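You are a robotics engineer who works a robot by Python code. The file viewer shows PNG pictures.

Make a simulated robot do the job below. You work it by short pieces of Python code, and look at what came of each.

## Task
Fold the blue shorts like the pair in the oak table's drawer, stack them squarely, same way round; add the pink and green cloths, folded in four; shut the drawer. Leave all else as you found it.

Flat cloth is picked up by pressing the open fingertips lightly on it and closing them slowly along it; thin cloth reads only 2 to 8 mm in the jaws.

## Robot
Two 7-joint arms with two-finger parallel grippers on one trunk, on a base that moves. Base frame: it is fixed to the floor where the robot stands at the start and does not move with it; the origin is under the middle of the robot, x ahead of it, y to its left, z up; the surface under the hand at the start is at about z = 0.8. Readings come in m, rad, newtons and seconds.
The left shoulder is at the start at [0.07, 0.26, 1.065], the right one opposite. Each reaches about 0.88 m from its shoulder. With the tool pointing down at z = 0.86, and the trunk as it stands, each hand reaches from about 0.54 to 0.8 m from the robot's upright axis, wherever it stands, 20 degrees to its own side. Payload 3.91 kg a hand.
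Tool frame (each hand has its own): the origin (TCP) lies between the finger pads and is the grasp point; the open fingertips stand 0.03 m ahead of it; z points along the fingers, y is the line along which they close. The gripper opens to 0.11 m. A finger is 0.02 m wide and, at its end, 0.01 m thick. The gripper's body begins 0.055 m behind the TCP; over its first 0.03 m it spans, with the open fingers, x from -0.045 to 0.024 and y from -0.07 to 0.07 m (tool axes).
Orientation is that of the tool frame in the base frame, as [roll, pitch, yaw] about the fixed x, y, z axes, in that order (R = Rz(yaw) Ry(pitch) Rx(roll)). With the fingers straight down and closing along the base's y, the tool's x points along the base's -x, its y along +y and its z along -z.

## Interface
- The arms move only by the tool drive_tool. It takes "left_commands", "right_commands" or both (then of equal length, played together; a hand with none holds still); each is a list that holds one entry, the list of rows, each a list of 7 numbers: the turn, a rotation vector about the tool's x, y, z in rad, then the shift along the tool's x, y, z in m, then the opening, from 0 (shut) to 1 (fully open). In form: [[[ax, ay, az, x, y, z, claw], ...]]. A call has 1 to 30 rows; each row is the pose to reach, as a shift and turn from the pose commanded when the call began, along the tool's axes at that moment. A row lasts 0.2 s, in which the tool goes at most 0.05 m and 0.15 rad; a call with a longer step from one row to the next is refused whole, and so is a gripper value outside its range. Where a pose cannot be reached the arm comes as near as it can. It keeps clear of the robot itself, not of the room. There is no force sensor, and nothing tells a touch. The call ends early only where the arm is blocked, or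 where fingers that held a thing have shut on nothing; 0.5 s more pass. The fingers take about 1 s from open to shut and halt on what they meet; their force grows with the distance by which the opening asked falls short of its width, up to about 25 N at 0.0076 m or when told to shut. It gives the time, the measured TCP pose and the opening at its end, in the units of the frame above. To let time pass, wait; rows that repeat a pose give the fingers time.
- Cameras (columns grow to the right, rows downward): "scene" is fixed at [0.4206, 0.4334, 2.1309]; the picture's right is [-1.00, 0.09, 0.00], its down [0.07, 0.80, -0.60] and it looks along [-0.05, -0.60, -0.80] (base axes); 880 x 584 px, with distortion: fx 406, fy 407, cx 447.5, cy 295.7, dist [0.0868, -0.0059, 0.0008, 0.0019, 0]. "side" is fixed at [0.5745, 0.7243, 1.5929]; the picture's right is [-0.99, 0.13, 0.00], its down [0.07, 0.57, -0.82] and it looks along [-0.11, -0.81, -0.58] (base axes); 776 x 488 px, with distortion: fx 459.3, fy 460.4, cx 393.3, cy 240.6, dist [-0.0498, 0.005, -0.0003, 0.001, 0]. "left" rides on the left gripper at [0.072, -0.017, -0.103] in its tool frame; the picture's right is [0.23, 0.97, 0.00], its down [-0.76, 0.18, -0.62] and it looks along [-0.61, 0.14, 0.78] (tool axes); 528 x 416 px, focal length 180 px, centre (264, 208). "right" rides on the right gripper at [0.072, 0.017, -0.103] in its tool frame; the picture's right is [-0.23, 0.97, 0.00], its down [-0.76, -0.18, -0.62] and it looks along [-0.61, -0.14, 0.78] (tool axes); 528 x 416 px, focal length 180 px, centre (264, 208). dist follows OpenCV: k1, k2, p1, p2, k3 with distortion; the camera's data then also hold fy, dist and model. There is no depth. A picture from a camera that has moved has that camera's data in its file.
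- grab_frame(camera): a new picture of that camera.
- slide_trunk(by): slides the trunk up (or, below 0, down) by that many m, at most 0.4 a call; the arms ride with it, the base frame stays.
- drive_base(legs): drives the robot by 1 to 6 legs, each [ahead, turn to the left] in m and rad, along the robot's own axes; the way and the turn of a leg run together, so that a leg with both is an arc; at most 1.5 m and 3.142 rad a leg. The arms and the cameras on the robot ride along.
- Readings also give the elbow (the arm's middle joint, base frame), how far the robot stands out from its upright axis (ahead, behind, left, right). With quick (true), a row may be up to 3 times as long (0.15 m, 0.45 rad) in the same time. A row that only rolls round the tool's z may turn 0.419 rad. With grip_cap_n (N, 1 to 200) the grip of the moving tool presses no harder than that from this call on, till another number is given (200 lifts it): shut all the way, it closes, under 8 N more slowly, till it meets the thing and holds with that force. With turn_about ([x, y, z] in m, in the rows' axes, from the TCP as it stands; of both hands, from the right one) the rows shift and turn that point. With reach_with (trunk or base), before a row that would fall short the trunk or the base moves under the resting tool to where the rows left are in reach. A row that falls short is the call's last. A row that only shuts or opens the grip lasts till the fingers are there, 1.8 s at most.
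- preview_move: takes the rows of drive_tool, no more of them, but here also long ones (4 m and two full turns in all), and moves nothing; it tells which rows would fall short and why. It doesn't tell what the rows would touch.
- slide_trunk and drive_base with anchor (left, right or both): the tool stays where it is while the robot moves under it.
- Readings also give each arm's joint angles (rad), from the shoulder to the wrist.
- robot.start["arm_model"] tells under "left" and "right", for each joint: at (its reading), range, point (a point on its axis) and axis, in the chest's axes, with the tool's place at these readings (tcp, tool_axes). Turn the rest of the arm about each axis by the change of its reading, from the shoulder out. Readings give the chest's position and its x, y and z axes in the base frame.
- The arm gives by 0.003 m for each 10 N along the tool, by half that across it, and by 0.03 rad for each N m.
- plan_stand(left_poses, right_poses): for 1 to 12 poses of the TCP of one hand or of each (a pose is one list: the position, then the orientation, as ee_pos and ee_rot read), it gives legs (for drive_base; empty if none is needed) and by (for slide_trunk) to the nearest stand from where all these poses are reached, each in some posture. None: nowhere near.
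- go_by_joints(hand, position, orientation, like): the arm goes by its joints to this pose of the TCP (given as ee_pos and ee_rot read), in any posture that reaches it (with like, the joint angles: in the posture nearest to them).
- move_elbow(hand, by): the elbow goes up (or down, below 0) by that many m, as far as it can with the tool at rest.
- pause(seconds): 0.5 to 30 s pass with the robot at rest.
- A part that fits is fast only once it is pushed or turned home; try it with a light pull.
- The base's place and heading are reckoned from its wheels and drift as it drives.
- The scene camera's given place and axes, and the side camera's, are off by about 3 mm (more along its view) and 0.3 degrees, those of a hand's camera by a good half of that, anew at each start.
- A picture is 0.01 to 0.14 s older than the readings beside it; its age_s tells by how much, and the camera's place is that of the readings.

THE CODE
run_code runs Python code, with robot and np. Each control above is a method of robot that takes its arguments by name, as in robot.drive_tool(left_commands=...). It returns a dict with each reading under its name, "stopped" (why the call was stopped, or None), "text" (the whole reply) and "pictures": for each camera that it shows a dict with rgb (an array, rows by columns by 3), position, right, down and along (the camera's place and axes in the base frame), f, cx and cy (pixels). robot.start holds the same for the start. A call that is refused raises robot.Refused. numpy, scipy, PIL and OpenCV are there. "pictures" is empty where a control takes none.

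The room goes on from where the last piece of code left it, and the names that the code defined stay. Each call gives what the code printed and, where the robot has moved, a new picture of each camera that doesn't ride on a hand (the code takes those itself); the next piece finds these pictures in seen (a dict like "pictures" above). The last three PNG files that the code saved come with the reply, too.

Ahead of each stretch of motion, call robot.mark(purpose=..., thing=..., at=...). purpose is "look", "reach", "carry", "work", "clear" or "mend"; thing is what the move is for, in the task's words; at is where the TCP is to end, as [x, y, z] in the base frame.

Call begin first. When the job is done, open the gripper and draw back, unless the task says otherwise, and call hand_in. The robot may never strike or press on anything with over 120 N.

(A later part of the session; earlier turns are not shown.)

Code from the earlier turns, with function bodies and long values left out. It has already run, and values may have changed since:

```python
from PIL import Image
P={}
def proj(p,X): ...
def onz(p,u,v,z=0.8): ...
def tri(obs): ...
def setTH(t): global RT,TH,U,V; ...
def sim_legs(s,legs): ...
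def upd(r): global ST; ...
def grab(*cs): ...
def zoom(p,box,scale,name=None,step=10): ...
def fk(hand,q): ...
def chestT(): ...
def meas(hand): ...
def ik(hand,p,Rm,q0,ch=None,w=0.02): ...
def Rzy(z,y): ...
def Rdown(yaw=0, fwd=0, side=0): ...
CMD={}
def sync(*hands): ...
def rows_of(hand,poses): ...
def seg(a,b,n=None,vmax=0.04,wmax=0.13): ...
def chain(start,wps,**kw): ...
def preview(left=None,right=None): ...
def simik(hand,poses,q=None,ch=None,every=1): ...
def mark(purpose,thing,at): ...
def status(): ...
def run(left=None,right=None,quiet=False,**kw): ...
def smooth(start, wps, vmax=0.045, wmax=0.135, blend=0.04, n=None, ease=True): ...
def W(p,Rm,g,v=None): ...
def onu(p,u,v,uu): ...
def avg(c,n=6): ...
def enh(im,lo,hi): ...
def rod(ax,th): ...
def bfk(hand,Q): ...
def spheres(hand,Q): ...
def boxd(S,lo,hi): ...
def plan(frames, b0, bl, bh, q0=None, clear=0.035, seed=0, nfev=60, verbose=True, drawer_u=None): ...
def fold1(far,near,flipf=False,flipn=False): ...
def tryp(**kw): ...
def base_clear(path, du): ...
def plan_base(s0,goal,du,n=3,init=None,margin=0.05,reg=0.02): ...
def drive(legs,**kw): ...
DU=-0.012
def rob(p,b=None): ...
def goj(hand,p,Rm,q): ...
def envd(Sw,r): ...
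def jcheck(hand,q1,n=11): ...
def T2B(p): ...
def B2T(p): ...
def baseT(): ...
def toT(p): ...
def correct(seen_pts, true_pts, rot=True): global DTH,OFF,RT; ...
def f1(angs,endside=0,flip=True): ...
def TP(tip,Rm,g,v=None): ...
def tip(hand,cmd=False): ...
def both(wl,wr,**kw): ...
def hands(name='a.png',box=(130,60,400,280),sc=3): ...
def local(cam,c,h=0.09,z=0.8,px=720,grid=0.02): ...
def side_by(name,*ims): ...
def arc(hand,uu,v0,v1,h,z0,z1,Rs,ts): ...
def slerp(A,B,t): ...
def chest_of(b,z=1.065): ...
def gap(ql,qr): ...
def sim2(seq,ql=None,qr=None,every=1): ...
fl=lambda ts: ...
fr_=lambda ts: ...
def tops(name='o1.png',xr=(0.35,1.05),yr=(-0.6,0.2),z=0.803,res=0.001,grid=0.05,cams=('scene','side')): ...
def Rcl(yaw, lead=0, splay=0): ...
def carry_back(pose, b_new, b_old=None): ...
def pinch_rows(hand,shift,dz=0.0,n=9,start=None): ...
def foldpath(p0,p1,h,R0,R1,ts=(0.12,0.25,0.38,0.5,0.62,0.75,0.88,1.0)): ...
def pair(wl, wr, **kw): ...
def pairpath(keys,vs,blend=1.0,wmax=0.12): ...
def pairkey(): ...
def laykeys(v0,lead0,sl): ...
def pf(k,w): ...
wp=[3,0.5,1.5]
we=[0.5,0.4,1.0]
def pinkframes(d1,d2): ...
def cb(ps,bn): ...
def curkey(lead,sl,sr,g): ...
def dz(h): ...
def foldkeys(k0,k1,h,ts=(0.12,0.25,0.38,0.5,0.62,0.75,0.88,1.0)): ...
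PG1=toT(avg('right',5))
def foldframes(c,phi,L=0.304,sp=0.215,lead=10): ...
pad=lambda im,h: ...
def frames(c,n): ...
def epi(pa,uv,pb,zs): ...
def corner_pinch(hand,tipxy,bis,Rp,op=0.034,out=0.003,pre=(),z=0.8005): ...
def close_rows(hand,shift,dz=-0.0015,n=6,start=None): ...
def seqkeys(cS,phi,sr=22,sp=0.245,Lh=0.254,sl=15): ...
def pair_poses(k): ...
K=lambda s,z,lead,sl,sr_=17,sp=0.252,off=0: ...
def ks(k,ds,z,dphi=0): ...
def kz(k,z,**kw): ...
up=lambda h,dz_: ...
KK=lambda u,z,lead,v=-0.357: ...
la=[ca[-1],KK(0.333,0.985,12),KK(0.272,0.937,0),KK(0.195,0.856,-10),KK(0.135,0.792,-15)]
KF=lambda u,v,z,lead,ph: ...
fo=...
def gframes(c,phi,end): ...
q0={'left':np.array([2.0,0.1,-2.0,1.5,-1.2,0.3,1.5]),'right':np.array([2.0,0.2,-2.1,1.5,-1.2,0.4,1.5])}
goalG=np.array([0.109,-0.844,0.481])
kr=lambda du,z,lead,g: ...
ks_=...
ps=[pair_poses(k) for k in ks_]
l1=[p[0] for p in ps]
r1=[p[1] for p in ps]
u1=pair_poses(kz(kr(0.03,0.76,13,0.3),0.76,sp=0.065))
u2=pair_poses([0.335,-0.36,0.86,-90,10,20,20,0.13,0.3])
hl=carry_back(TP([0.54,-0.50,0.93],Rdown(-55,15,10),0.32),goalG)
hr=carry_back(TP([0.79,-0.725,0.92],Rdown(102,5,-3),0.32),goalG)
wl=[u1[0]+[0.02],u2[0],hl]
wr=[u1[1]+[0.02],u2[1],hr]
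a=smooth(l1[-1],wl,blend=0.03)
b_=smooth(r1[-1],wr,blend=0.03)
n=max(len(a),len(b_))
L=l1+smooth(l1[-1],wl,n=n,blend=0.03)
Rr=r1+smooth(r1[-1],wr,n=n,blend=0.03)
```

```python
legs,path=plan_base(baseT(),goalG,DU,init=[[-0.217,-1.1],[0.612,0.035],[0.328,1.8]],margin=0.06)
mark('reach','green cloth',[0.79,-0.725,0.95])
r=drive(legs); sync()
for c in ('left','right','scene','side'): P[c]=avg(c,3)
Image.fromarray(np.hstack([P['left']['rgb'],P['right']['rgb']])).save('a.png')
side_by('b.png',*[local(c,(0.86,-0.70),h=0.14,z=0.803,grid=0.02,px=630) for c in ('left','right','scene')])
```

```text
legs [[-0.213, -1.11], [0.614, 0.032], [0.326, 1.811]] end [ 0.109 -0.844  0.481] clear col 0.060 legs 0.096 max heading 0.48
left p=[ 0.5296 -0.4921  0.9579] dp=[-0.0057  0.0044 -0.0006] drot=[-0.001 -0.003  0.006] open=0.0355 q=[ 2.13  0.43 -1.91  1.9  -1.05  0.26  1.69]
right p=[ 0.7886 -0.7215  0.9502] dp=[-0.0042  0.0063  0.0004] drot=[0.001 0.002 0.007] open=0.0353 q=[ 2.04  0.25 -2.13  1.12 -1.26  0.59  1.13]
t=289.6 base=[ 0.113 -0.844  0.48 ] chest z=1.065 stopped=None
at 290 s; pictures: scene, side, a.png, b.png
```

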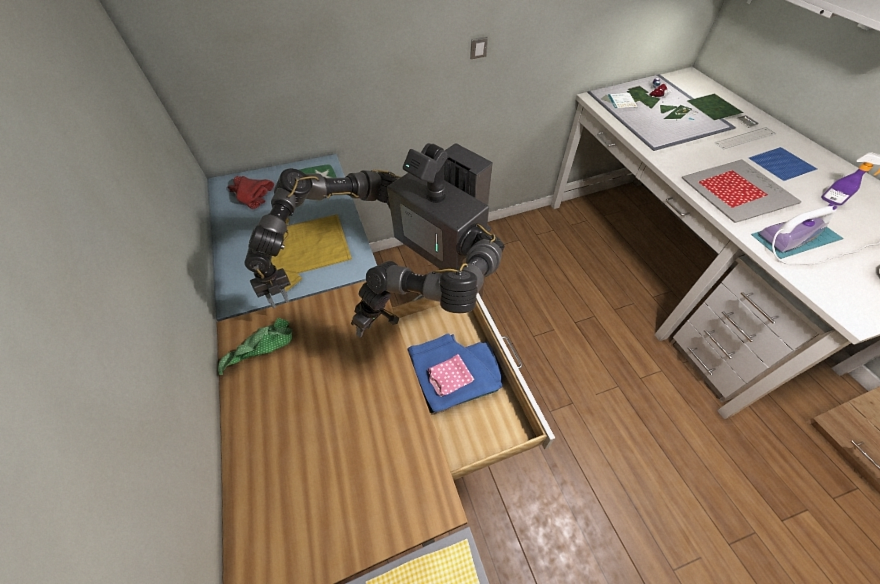

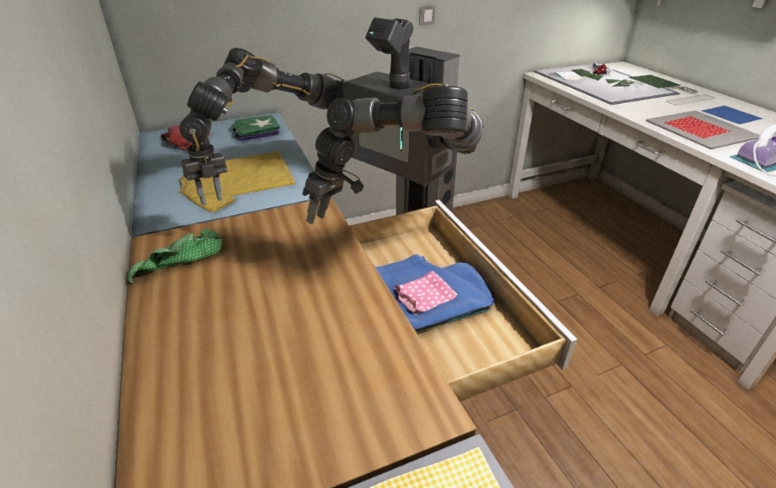

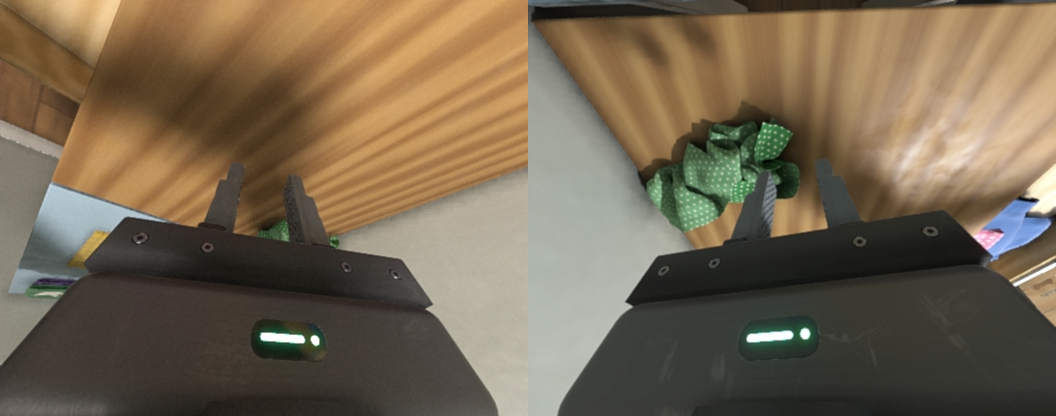

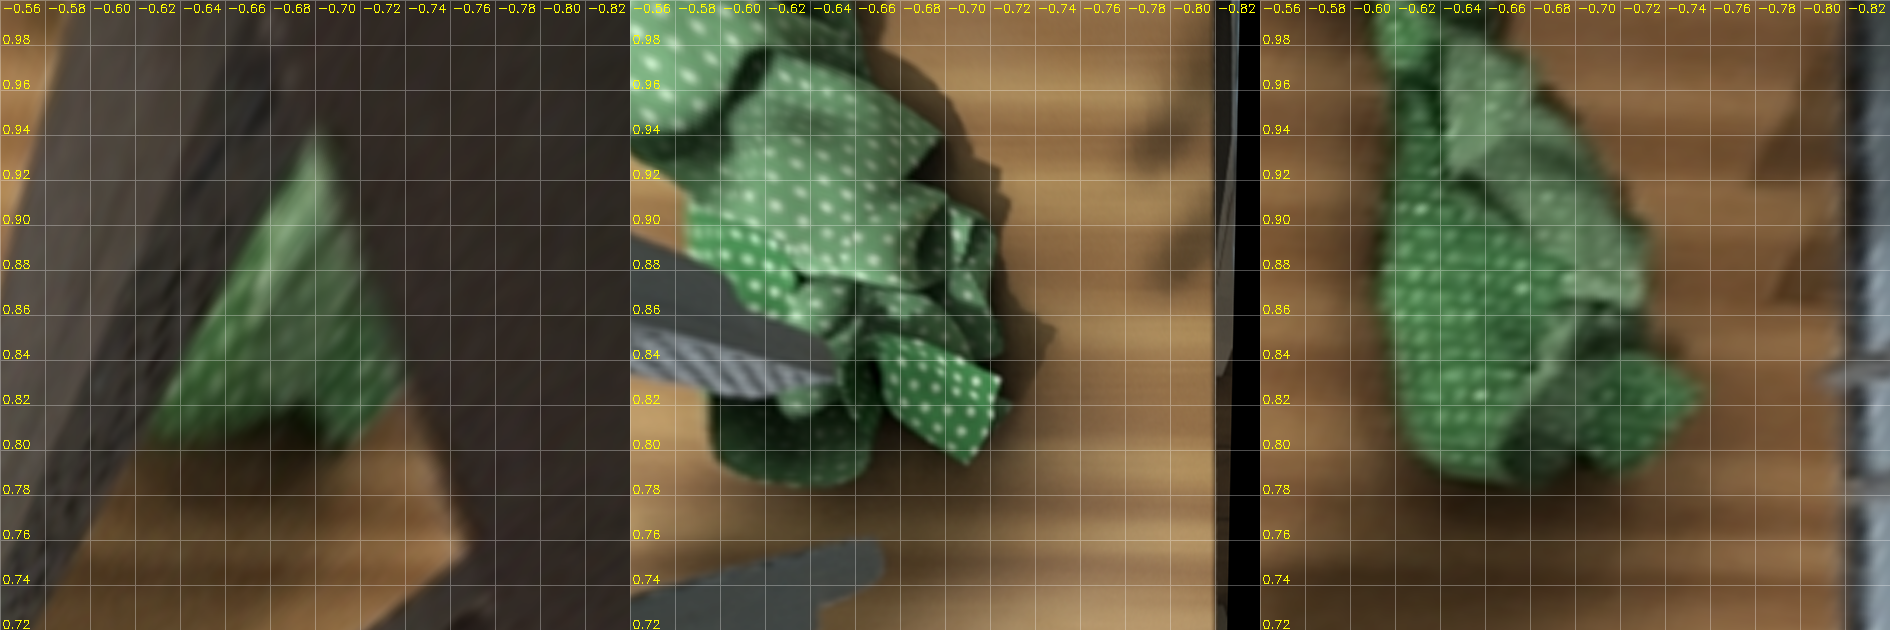

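```python
correct([[0.94,-0.70]],[[0.9355,-0.703]],rot=False)
P['right']=avg('right',8); PG2=toT(P['right']); PS,PC=toT(P['side']),toT(P['scene'])
Image.fromarray(np.hstack([enh(zoom(P['right'],(170,100,280,210),8,None,10),0,200),enh(zoom(PG1,(120,100,220,210),8,None,10),0,220)])).save('a.png')
```

```text
turn 0.0000 shift at points [-0.0045 -0.003 ] resid [[0.0, 0.0]]
at 290 s; pictures: a.png
```

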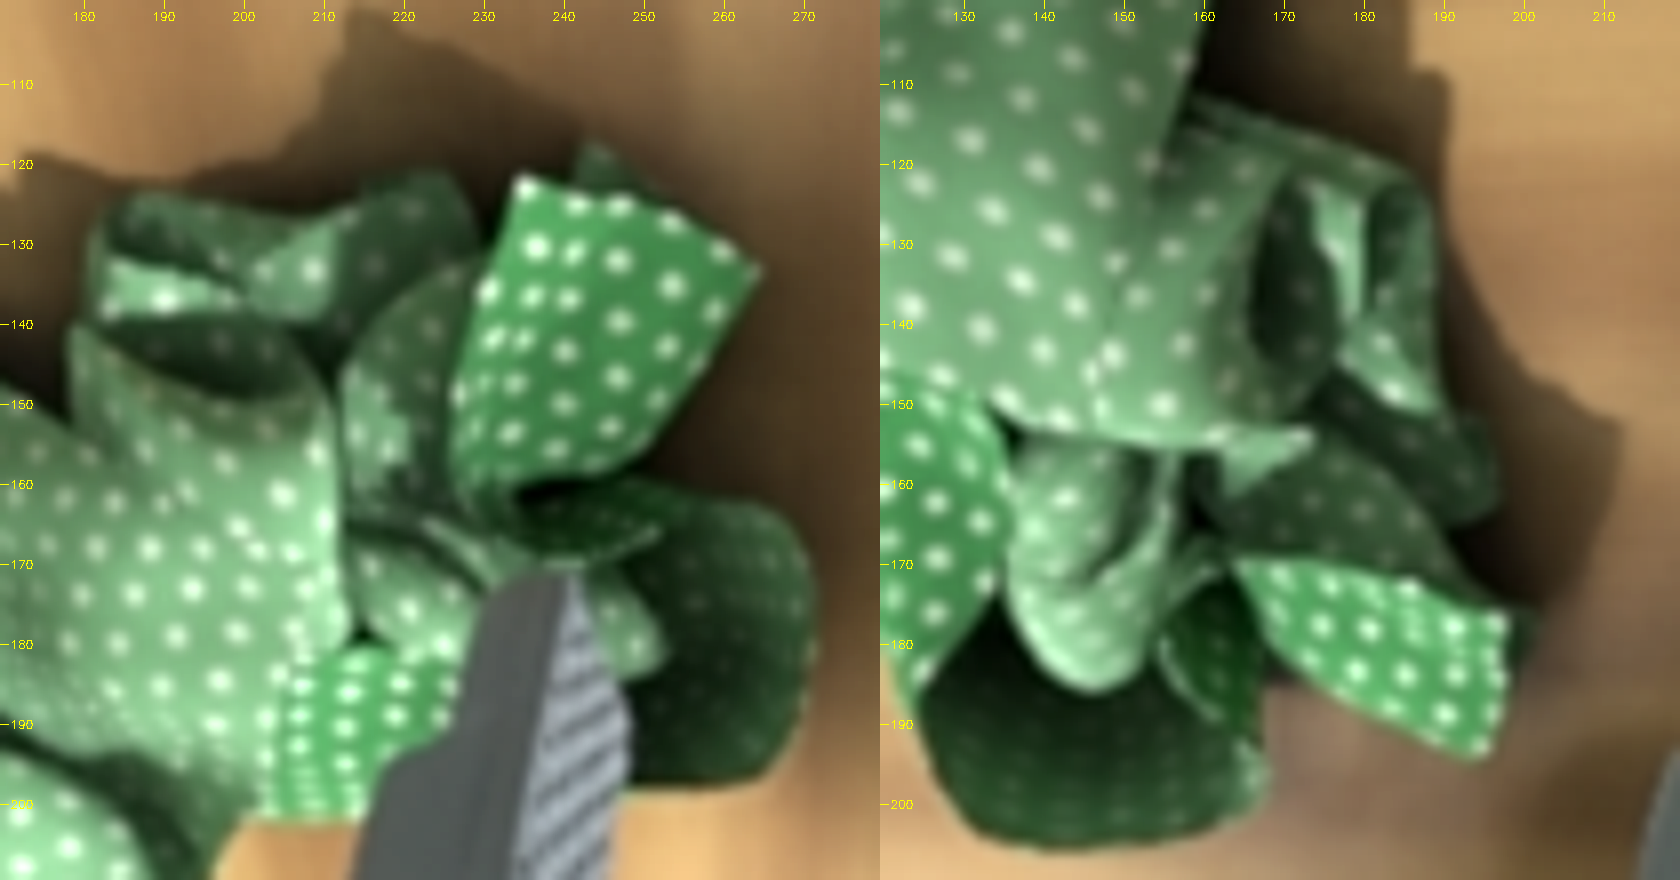

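```python
pts={'a':((235,121.5),(197.8,176.3)),'b':((264.5,133),(195,194.5)),'edge3':((230.6,135.8),(185.5,173)),'edge5':((226.8,148.5),(172,171)),'dotm':((246.7,132),(191.5,182.5)),'under':((244,117.5),(202,176)),'low':((224,121),(196.5,160)),'p2':((183,138.5),(173.5,123)),'rim':((211,150),(173,154))}
for k,(a,b) in pts.items(): X=tri([(PG2,*a),(PG1,*b)]); print(k,np.round(X[0],4),X[1])
print(tri([(PG2,235,121.5),(PG1,197.8,176.3),(PS,205.3,227.2)]))
print(tri([(PG2,235,121.5),(PS,205.3,227.2)]))
for p_ in (PG2,PG1): print(np.round(p_['position'],3))
```

```text
a [ 0.822  -0.7369  0.8278] [array([ 0.1, -0.8]), array([-0.6, -0.1])]
b [ 0.7887 -0.7176  0.8102] [array([ 0.3, -1.4]), array([-1.1, -0.1])]
edge3 [ 0.8284 -0.7225  0.8328] [array([ 0.1, -0.7]), array([-0.6, -0.1])]
edge5 [ 0.8335 -0.7099  0.8416] [array([-0. ,  0.1]), array([ 0.1, -0. ])]
dotm [ 0.8107 -0.7212  0.8186] [array([ 0.1, -0.6]), array([-0.5, -0.1])]
under [ 0.8154 -0.7314  0.7986] [array([ 0. , -0.2]), array([-0.2, -0. ])]
low [ 0.8412 -0.7286  0.8017] [array([ 0.1, -0.4]), array([-0.3, -0.1])]
p2 [ 0.8928 -0.7146  0.8203] [array([ 0.1, -1. ]), array([-1. , -0.2])]
rim [ 0.8549 -0.708   0.8331] [array([ 0.2, -3.1]), array([-3. , -0.1])]
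(array([ 0.8226, -0.7371,  0.8283]), [array([-0.5, -0.8]), array([-0.7, -0.4]), array([ 0.4, -0.1])])
(array([ 0.8229, -0.7363,  0.8287]), [array([-0.7,  0. ]), array([ 0.3, -0. ])])
[ 0.781 -0.808  1.045]
[ 0.879 -0.85   1.077]
at 290 s; pictures: none, as the robot has not moved
```

```python
bh=np.array([np.cos(np.radians(110)),np.sin(np.radians(110)),0]); A_=np.array([0.8225,-0.737,0])
Rg=Rdown(110,38,10); Tg=A_+0.020*bh+[0,0,0.8185]; g=0.044/0.11
a=smooth(CMD['right'],[TP(Tg-0.05*Rg[:,2],Rg,g,0.03),TP(Tg-0.02*Rg[:,2],Rg,g,0.02),TP(Tg,Rg,g,0.012)],blend=0.02)
mark('reach','green cloth',a[-1][0])
if tryp(right=a):
    run(right=a); print(tip('right'),dz('right'))
    grab('right','side'); Image.fromarray(np.hstack([enh(zoom(P['right'],(170,80,370,240),4,None,20),0,220),zoom(P['side'],(170,200,250,264),10,None,20)])).save('a.png')
```

```text
9 every row is in reach
left p=[ 0.5253 -0.4952  0.9579] dp=[ 0.0002 -0.0001  0.    ] drot=[0. 0. 0.] open=0.0355 q=[ 2.13  0.43 -1.91  1.9  -1.05  0.26  1.69]
right p=[ 0.8267 -0.7336  0.8414] dp=[-0.     -0.0001 -0.0004] drot=[-0.003  0.002 -0.001] open=0.0433 q=[ 1.69  0.31 -2.21  0.63 -0.91  1.19  0.74]
t=291.8 base=[ 0.108 -0.847  0.48 ] chest z=1.065 stopped=None
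[ 0.8156 -0.7183  0.8181] -0.0003811729882667869
at 292 s; pictures: scene, side, a.png
```

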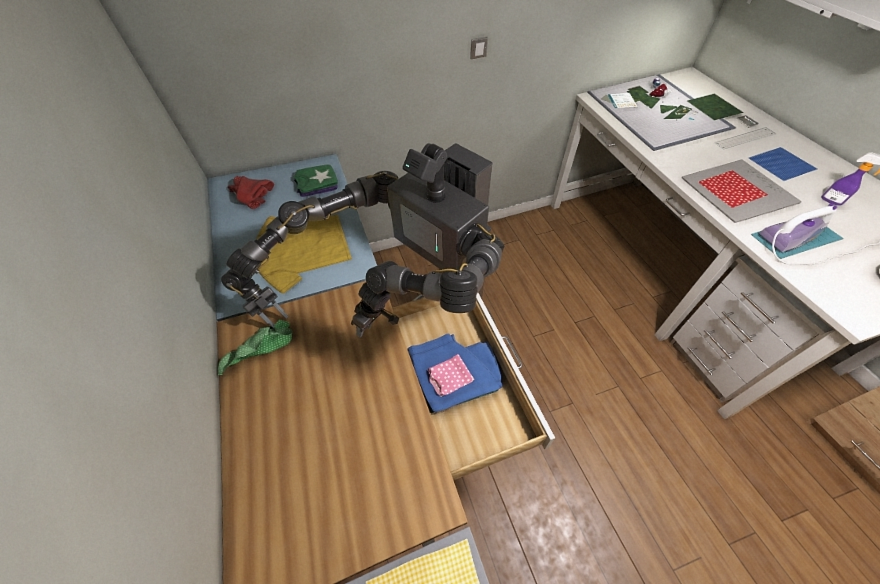

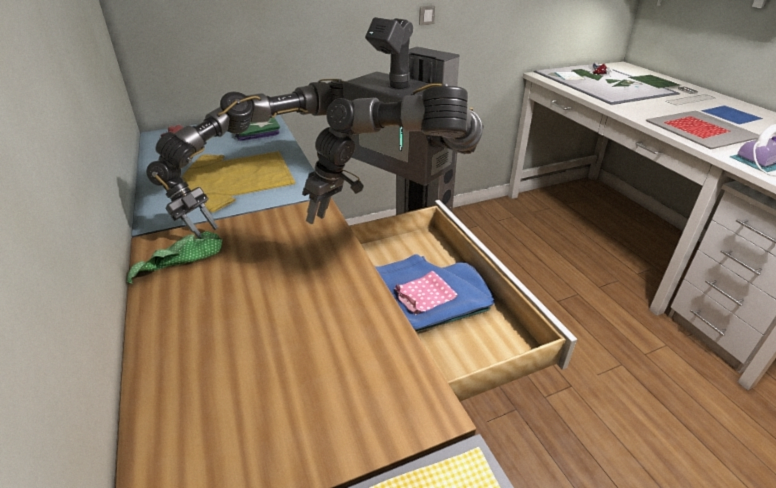

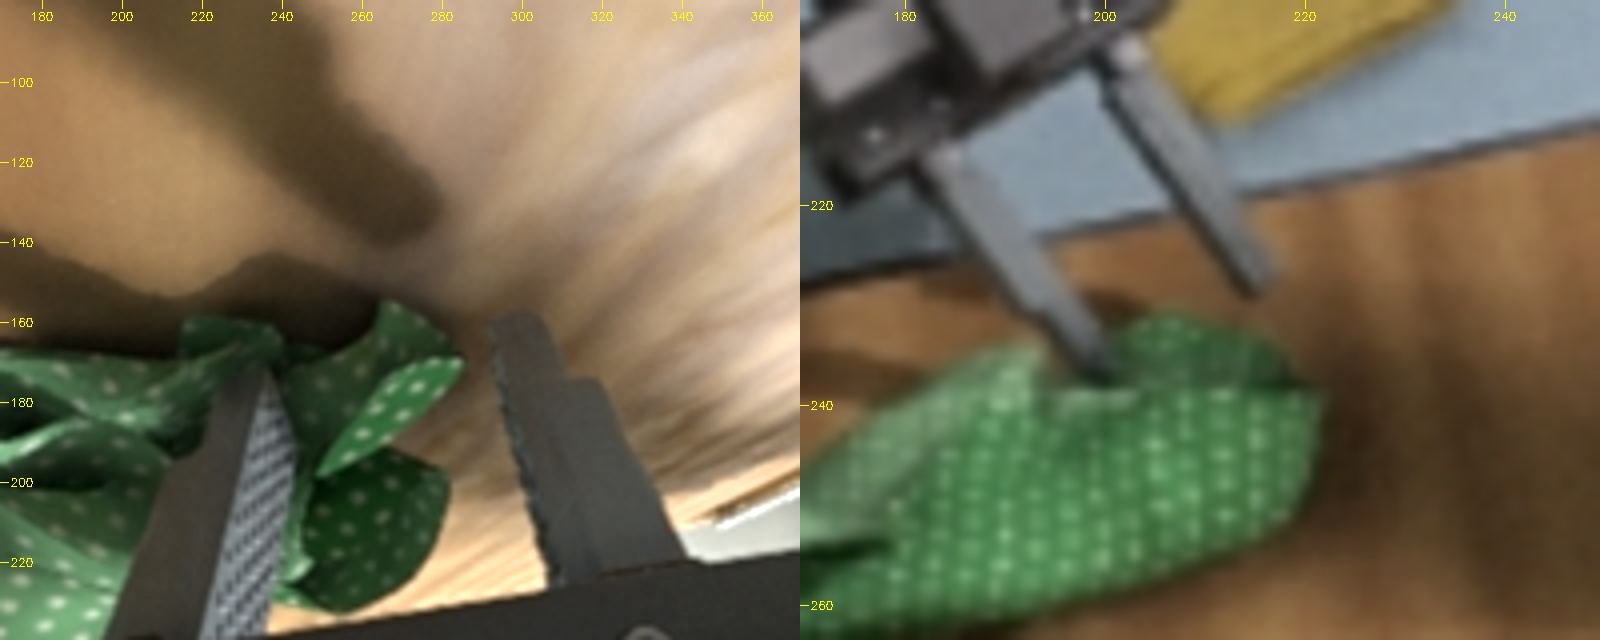

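```python
for c in ('right','side','scene'): P[c]=avg(c,6)
PR,PS,PC=[toT(P[c]) for c in ('right','side','scene')]
p,Rm=meas('right')
for nm,uv in dict(a=(267,171),b=(285.5,171),under=(265,155),apex=(249,198)).items():
    print(nm)
    for z in (0.803,0.81,0.817,0.824,0.831):
        X=np.array(onz(PR,*uv,z)).ravel(); print('  ',np.round(X,4),'tool',np.round(Rm.T@(X-p),4),np.round(proj(PS,X)[0],1),np.round(proj(PC,X)[0],1))
Image.fromarray(np.hstack([enh(zoom(P['right'],(220,140,310,220),8,None,10),0,200),enh(zoom(P['side'],(190,220,230,252),20,None,5),0,200),enh(zoom(P['scene'],(272,308,297,340),20,None,5),0,200)])).save('a.png')
```

```text
a
   [ 0.8055 -0.7033  0.803 ] tool [-0.0046  0.0003  0.0531] [214.4 238.6] [284.7 326.8]
   [ 0.8115 -0.7166  0.81  ] tool [0.0026 0.0017 0.0387] [211.4 234.8] [282.  323.5]
   [ 0.8176 -0.7299  0.817 ] tool [0.0098 0.0031 0.0242] [208.5 231.1] [279.3 320.3]
   [ 0.8236 -0.7432  0.824 ] tool [0.0169 0.0045 0.0098] [205.6 227.4] [276.6 317. ]
   [ 0.8296 -0.7564  0.831 ] tool [ 0.0241  0.0059 -0.0046] [202.6 223.7] [273.9 313.7]
b
   [ 0.7837 -0.6984  0.803 ] tool [-0.0141  0.0176  0.0637] [222.  237.8] [290.9 326.1]
   [ 0.7918 -0.7121  0.81  ] tool [-0.006   0.0174  0.0483] [218.3 234.2] [287.6 322.9]
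   [ 0.7998 -0.7259  0.817 ] tool [0.002  0.0172 0.0329] [214.6 230.5] [284.3 319.7]
   [ 0.8079 -0.7396  0.824 ] tool [0.0101 0.017  0.0175] [211.  226.8] [281.1 316.5]
   [ 0.8159 -0.7533  0.831 ] tool [0.0181 0.0168 0.0021] [207.4 223.2] [277.8 313.3]
under
   [ 0.8152 -0.7303  0.803 ] tool [0.018  0.0035 0.0358] [210.3 234.6] [281.2 322. ]
   [ 0.8203 -0.7411  0.81  ] tool [0.0231 0.0046 0.023 ] [207.8 231.3] [278.8 319.2]
   [ 0.8254 -0.7518  0.817 ] tool [0.0282 0.0057 0.0102] [205.2 227.9] [276.5 316.4]
   [ 0.8306 -0.7626  0.824 ] tool [ 0.0333  0.0068 -0.0027] [202.7 224.6] [274.1 313.6]
   [ 0.8357 -0.7734  0.831 ] tool [ 0.0383  0.0079 -0.0155] [200.2 221.3] [271.8 310.8]
apex
   [ 0.811  -0.6379  0.803 ] tool [-0.0517 -0.0331  0.0843] [214.6 250.9] [285.4 341.2]
   [ 0.8165 -0.6572  0.81  ] tool [-0.0402 -0.0286  0.067 ] [211.5 245.8] [282.6 336.5]
   [ 0.822  -0.6766  0.817 ] tool [-0.0286 -0.0241  0.0497] [208.4 240.8] [279.8 331.8]
   [ 0.8276 -0.6959  0.824 ] tool [-0.0171 -0.0196  0.0324] [205.4 235.8] [277.  327.1]
   [ 0.8331 -0.7153  0.831 ] tool [-0.0055 -0.0151  0.015 ] [202.5 230.9] [274.2 322.5]
at 292 s; pictures: none, as the robot has not moved
```

```python
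im=np.hstack([enh(zoom(P['right'],(220,140,310,220),8,None,10),0,200),enh(zoom(P['side'],(190,220,230,252),20,None,5),0,200),enh(zoom(P['scene'],(272,308,297,340),20,None,5),0,200)])
print(im.shape); Image.fromarray(im[:,:1900]).save('b.png')
```

```text
(640, 2020, 3)
at 292 s; pictures: b.png
```

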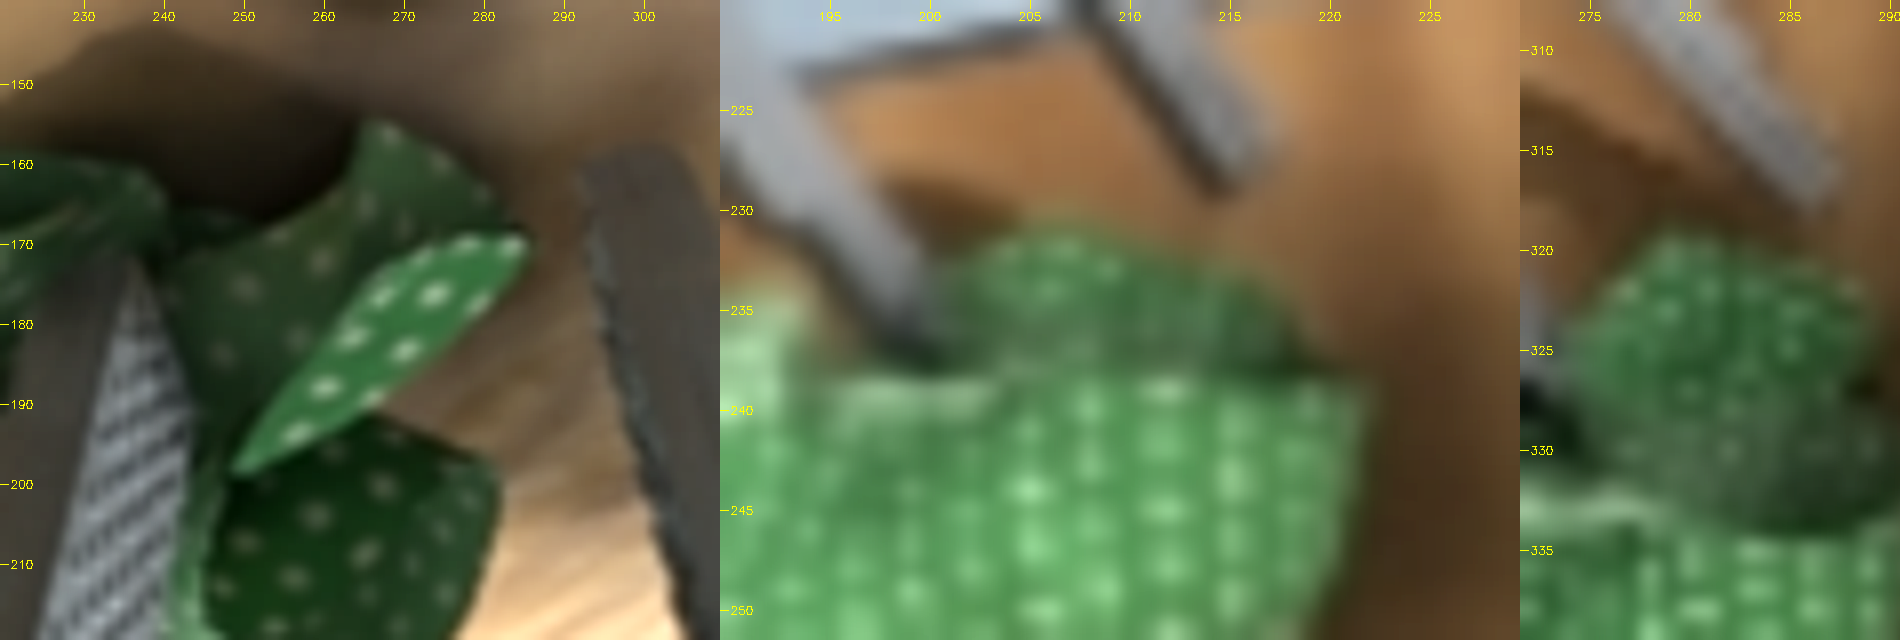

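```python
p0,R0,g0=CMD['right']; sh=R0@np.array([-0.001,0.003,0.007])
a=[[p0+sh*min(1,k/2.5),R0,g0*max(0,1-(k-1)/5)] for k in range(1,7)]; a+=[a[-1]]
run(right=a); print(tip('right'),dz('right'))
grab('right'); z1=enh(zoom(P['right'],(170,80,370,240),4,None,20),0,220); Image.fromarray(z1).save('a.png')
```

```text
left p=[ 0.5252 -0.4952  0.958 ] dp=[ 0.0001 -0.0001  0.0001] drot=[0. 0. 0.] open=0.0355 q=[ 2.13  0.43 -1.91  1.9  -1.05  0.26  1.69]
right p=[ 0.8215 -0.7304  0.8373] dp=[ 0.0002  0.0001 -0.0001] drot=[-0.003  0.002 -0.001] open=0.0017 q=[ 1.69  0.32 -2.17  0.66 -0.93  1.15  0.74]
t=298.8 base=[ 0.108 -0.847  0.48 ] chest z=1.065 stopped=None
[ 0.8103 -0.7152  0.814 ] -7.507066036749332e-05
at 299 s; pictures: scene, side, a.png
```

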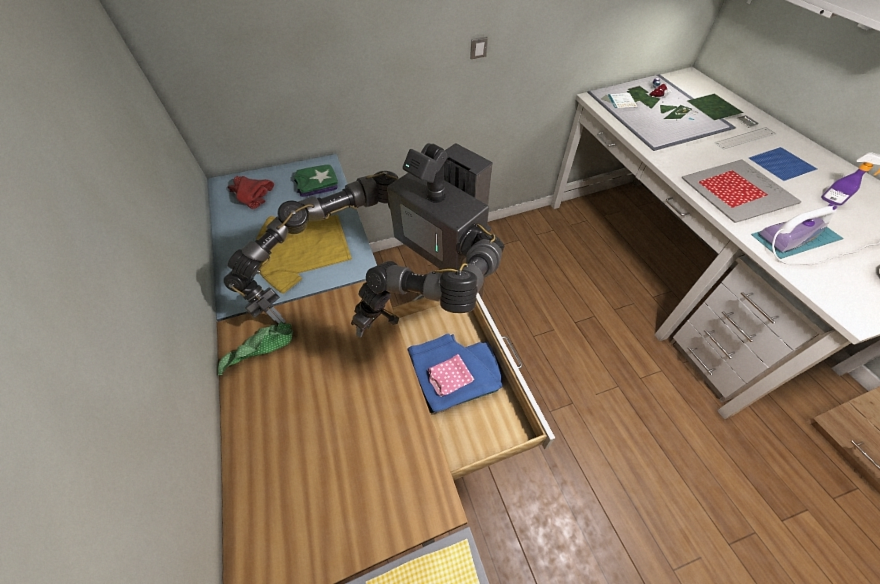

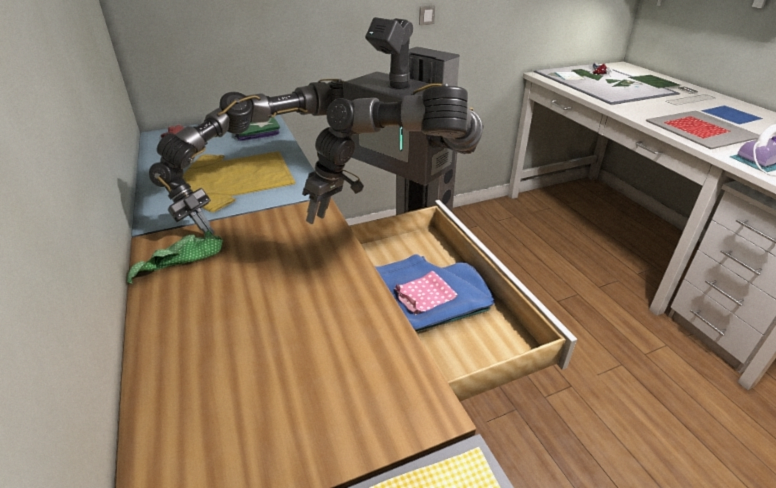

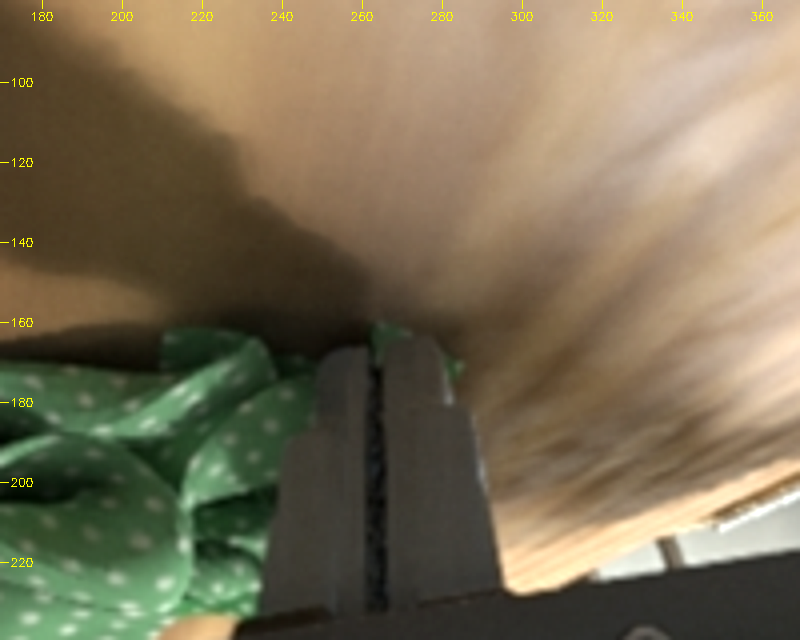

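```python
a=smooth(CMD['right'],[TP([0.812,-0.715,0.90],Rdown(110,36,2),0,0.025),TP([0.80,-0.69,1.06],Rdown(110,36,-15),0,0.035),TP([0.76,-0.65,1.23],Rdown(110,40,-30),0,0.035)],blend=0.04)
mark('work','green cloth',a[-1][0])
if tryp(right=a):
    run(right=a); print(tip('right'))
    for c in ('left','right','side','scene'): P[c]=avg(c,3)
    Image.fromarray(np.hstack([P['left']['rgb'],P['right']['rgb']])).save('a.png')
    A=enh(zoom(P['side'],(170,85,260,250),6,None,10),0,230); B=enh(zoom(P['scene'],(240,245,330,355),9,None,10),0,230)
    Image.fromarray(np.hstack([pad(A,990),pad(B,990)])).save('b.png')
```

```text
15 every row is in reach
left p=[ 0.5252 -0.4954  0.958 ] dp=[ 0.0001 -0.0002  0.0001] drot=[0. 0. 0.] open=0.0355 q=[ 2.13  0.43 -1.91  1.9  -1.05  0.26  1.69]
right p=[ 0.7514 -0.6716  1.2499] dp=[-0.0002 -0.0008 -0.    ] drot=[ 0.002  0.001 -0.003] open=0.0017 q=[ 2.29  0.46 -1.6   1.23 -1.18  0.37  1.38]
t=302.3 base=[ 0.108 -0.847  0.48 ] chest z=1.064 stopped=None
[ 0.7599 -0.6508  1.23  ]
at 306 s; pictures: scene, side, a.png, b.png
```

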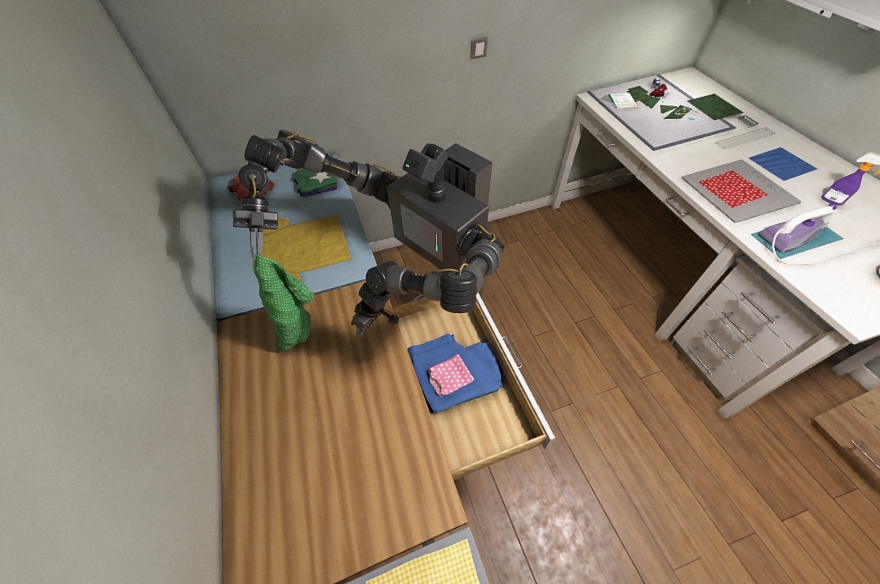

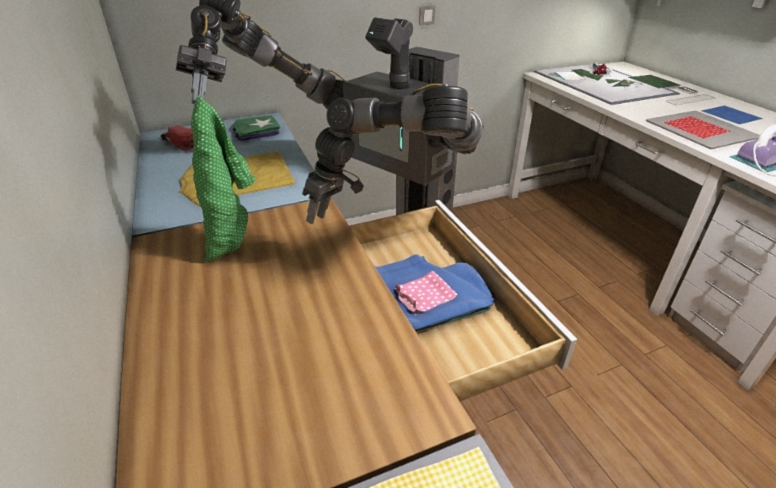

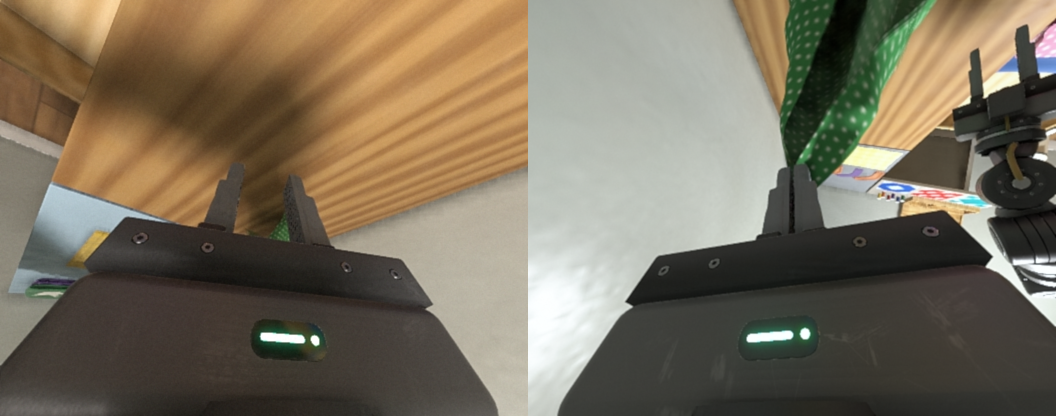

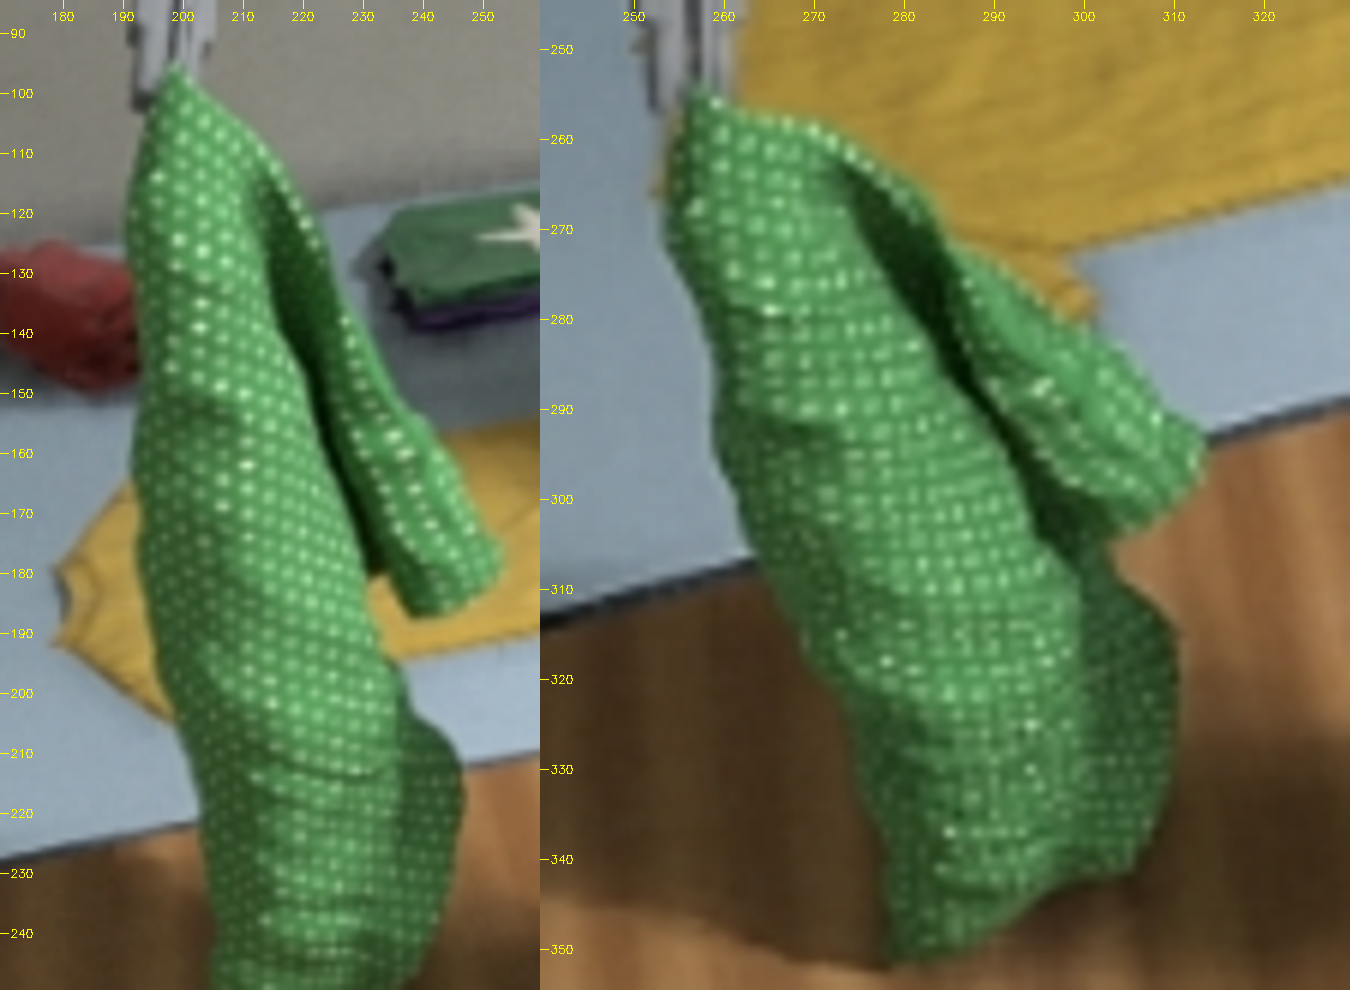

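```python
for c in ('right','side','scene'): P[c]=avg(c,5)
PR,PS,PC=[toT(P[c]) for c in ('right','side','scene')]
t0=tip('right')
for k,(a,b) in {'bottomL':((205.5,262),(278.5,351.5)),'bottomR':((238,249),(305,341)),'flute':((240,187),(304,304)),'flute2':((253,177),(313.5,296)),'bulge':((246.5,215),(310,315))}.items():
    X=tri([(PS,*a),(PC,*b)]); print(k,np.round(X[0],3),'d %.3f'%np.linalg.norm(X[0]-t0),X[1])
A=enh(zoom(P['side'],(180,170,270,275),9,None,10),0,200); B=enh(zoom(P['right'],(220,0,420,200),4,None,20),0,200)
Image.fromarray(np.hstack([pad(A,945),pad(B,945)])).save('b.png')
```

```text
bottomL [ 0.842 -0.61   0.792] d 0.448 [array([-0.2, -0. ]), array([0.2, 0. ])]
bottomR [ 0.744 -0.608  0.811] d 0.422 [array([0.6, 0.1]), array([-0.5, -0. ])]
flute [ 0.698 -0.634  0.99 ] d 0.249 [array([1.9, 0.3]), array([-1.6, -0.1])]
flute2 [ 0.66  -0.641  1.009] d 0.243 [array([1.6, 0.3]), array([-1.3, -0.1])]
bulge [ 0.699 -0.662  0.884] d 0.352 [array([0.7, 0.1]), array([-0.6, -0. ])]
at 306 s; pictures: b.png
```

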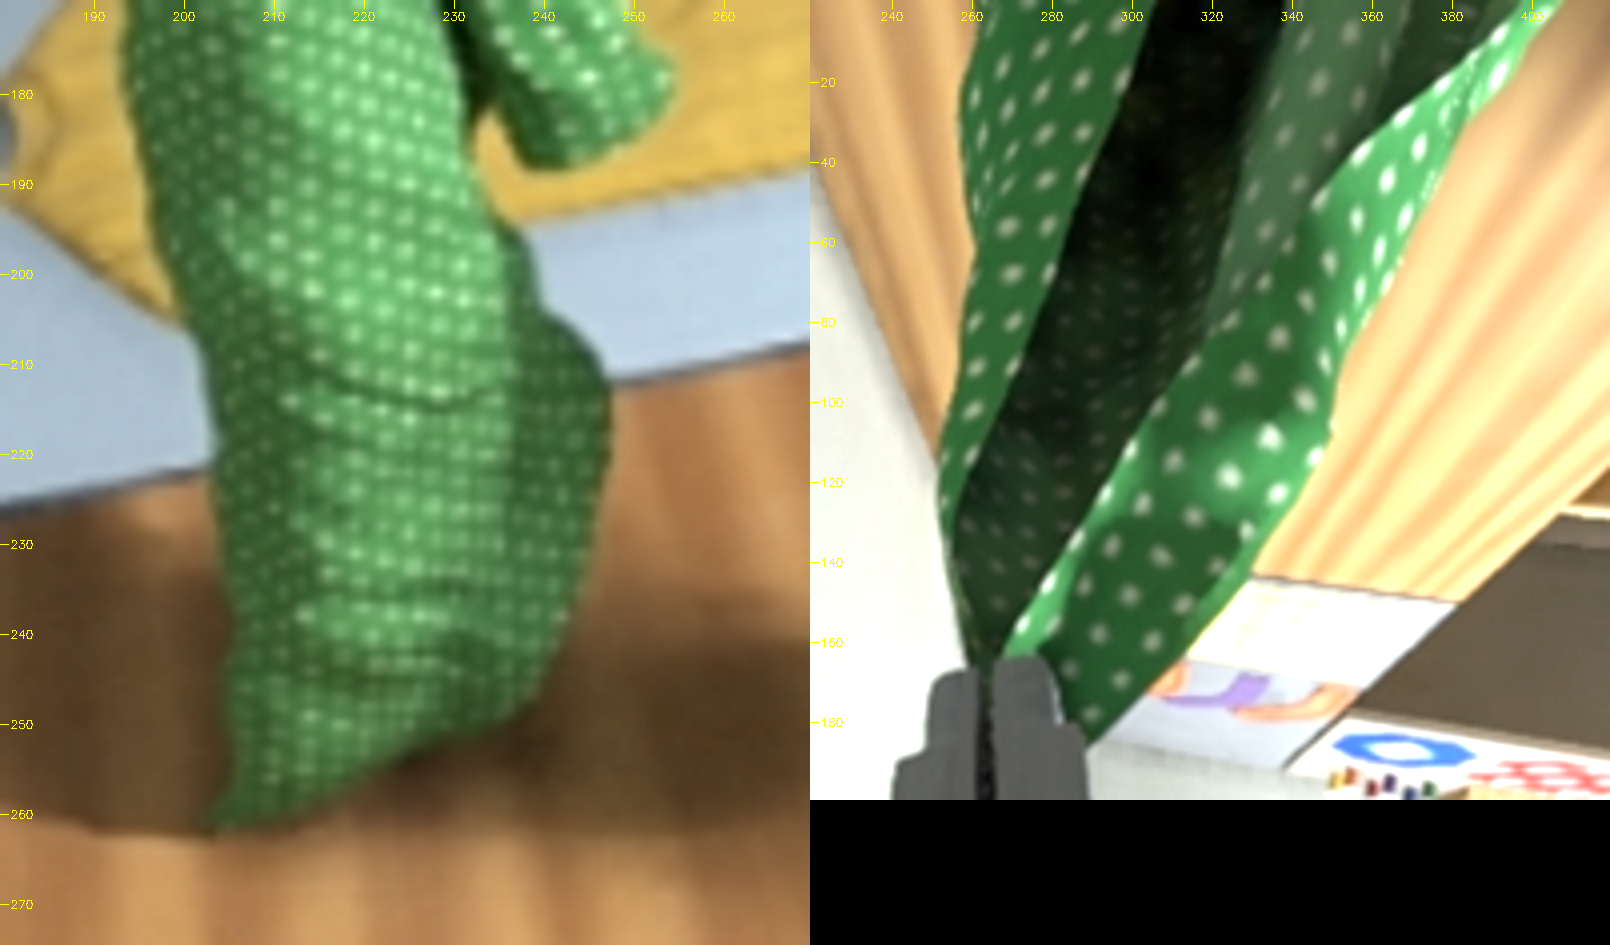

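```python
Rw=Rdown(65,45,-5)
print(np.round(Rw[:,2],2))
wr=[TP([0.72,-0.63,1.31],Rdown(95,44,-22),0,0.03),TP([0.60,-0.57,1.325],Rdown(70,50,-8),0,0.03)]
wl=[TP([0.47,-0.40,0.93],Rdown(-35,20,5),0.32),TP([0.42,-0.38,0.92],Rdown(-20,25,0),0.32)]
L,Rr=both(wl,wr,blend=0.04)
mark('work','green cloth',Rr[-1][0])
if tryp(left=L,right=Rr):
    run(left=L,right=Rr); print(tip('right'))
    for c in ('left','right','side','scene'): P[c]=avg(c,3)
    Image.fromarray(np.hstack([P['left']['rgb'],P['right']['rgb']])).save('a.png')
    A=enh(zoom(P['side'],(220,50,340,260),5,None,10),0,230); B=enh(zoom(P['scene'],(270,230,380,360),8,None,10),0,230)
    Image.fromarray(np.hstack([pad(A,1050),pad(B,1050)])).save('b.png')
```

```text
[ 0.38  0.6  -0.7 ]
10 every row is in reach
left p=[ 0.4084 -0.3754  0.9472] dp=[0.0003 0.0002 0.    ] drot=[-0.003  0.001 -0.004] open=0.0355 q=[ 2.16  0.96 -1.92  2.18 -1.09  0.19  2.02]
right p=[ 0.5887 -0.5901  1.344 ] dp=[ 0.0004 -0.0001 -0.0001] drot=[-0.001  0.002  0.002] open=0.0017 q=[ 2.57  0.15 -1.58  1.23 -1.26  0.37  2.25]
t=308.0 base=[ 0.108 -0.847  0.48 ] chest z=1.065 stopped=None
[ 0.6004 -0.5701  1.3249]
at 312 s; pictures: scene, side, a.png, b.png
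```

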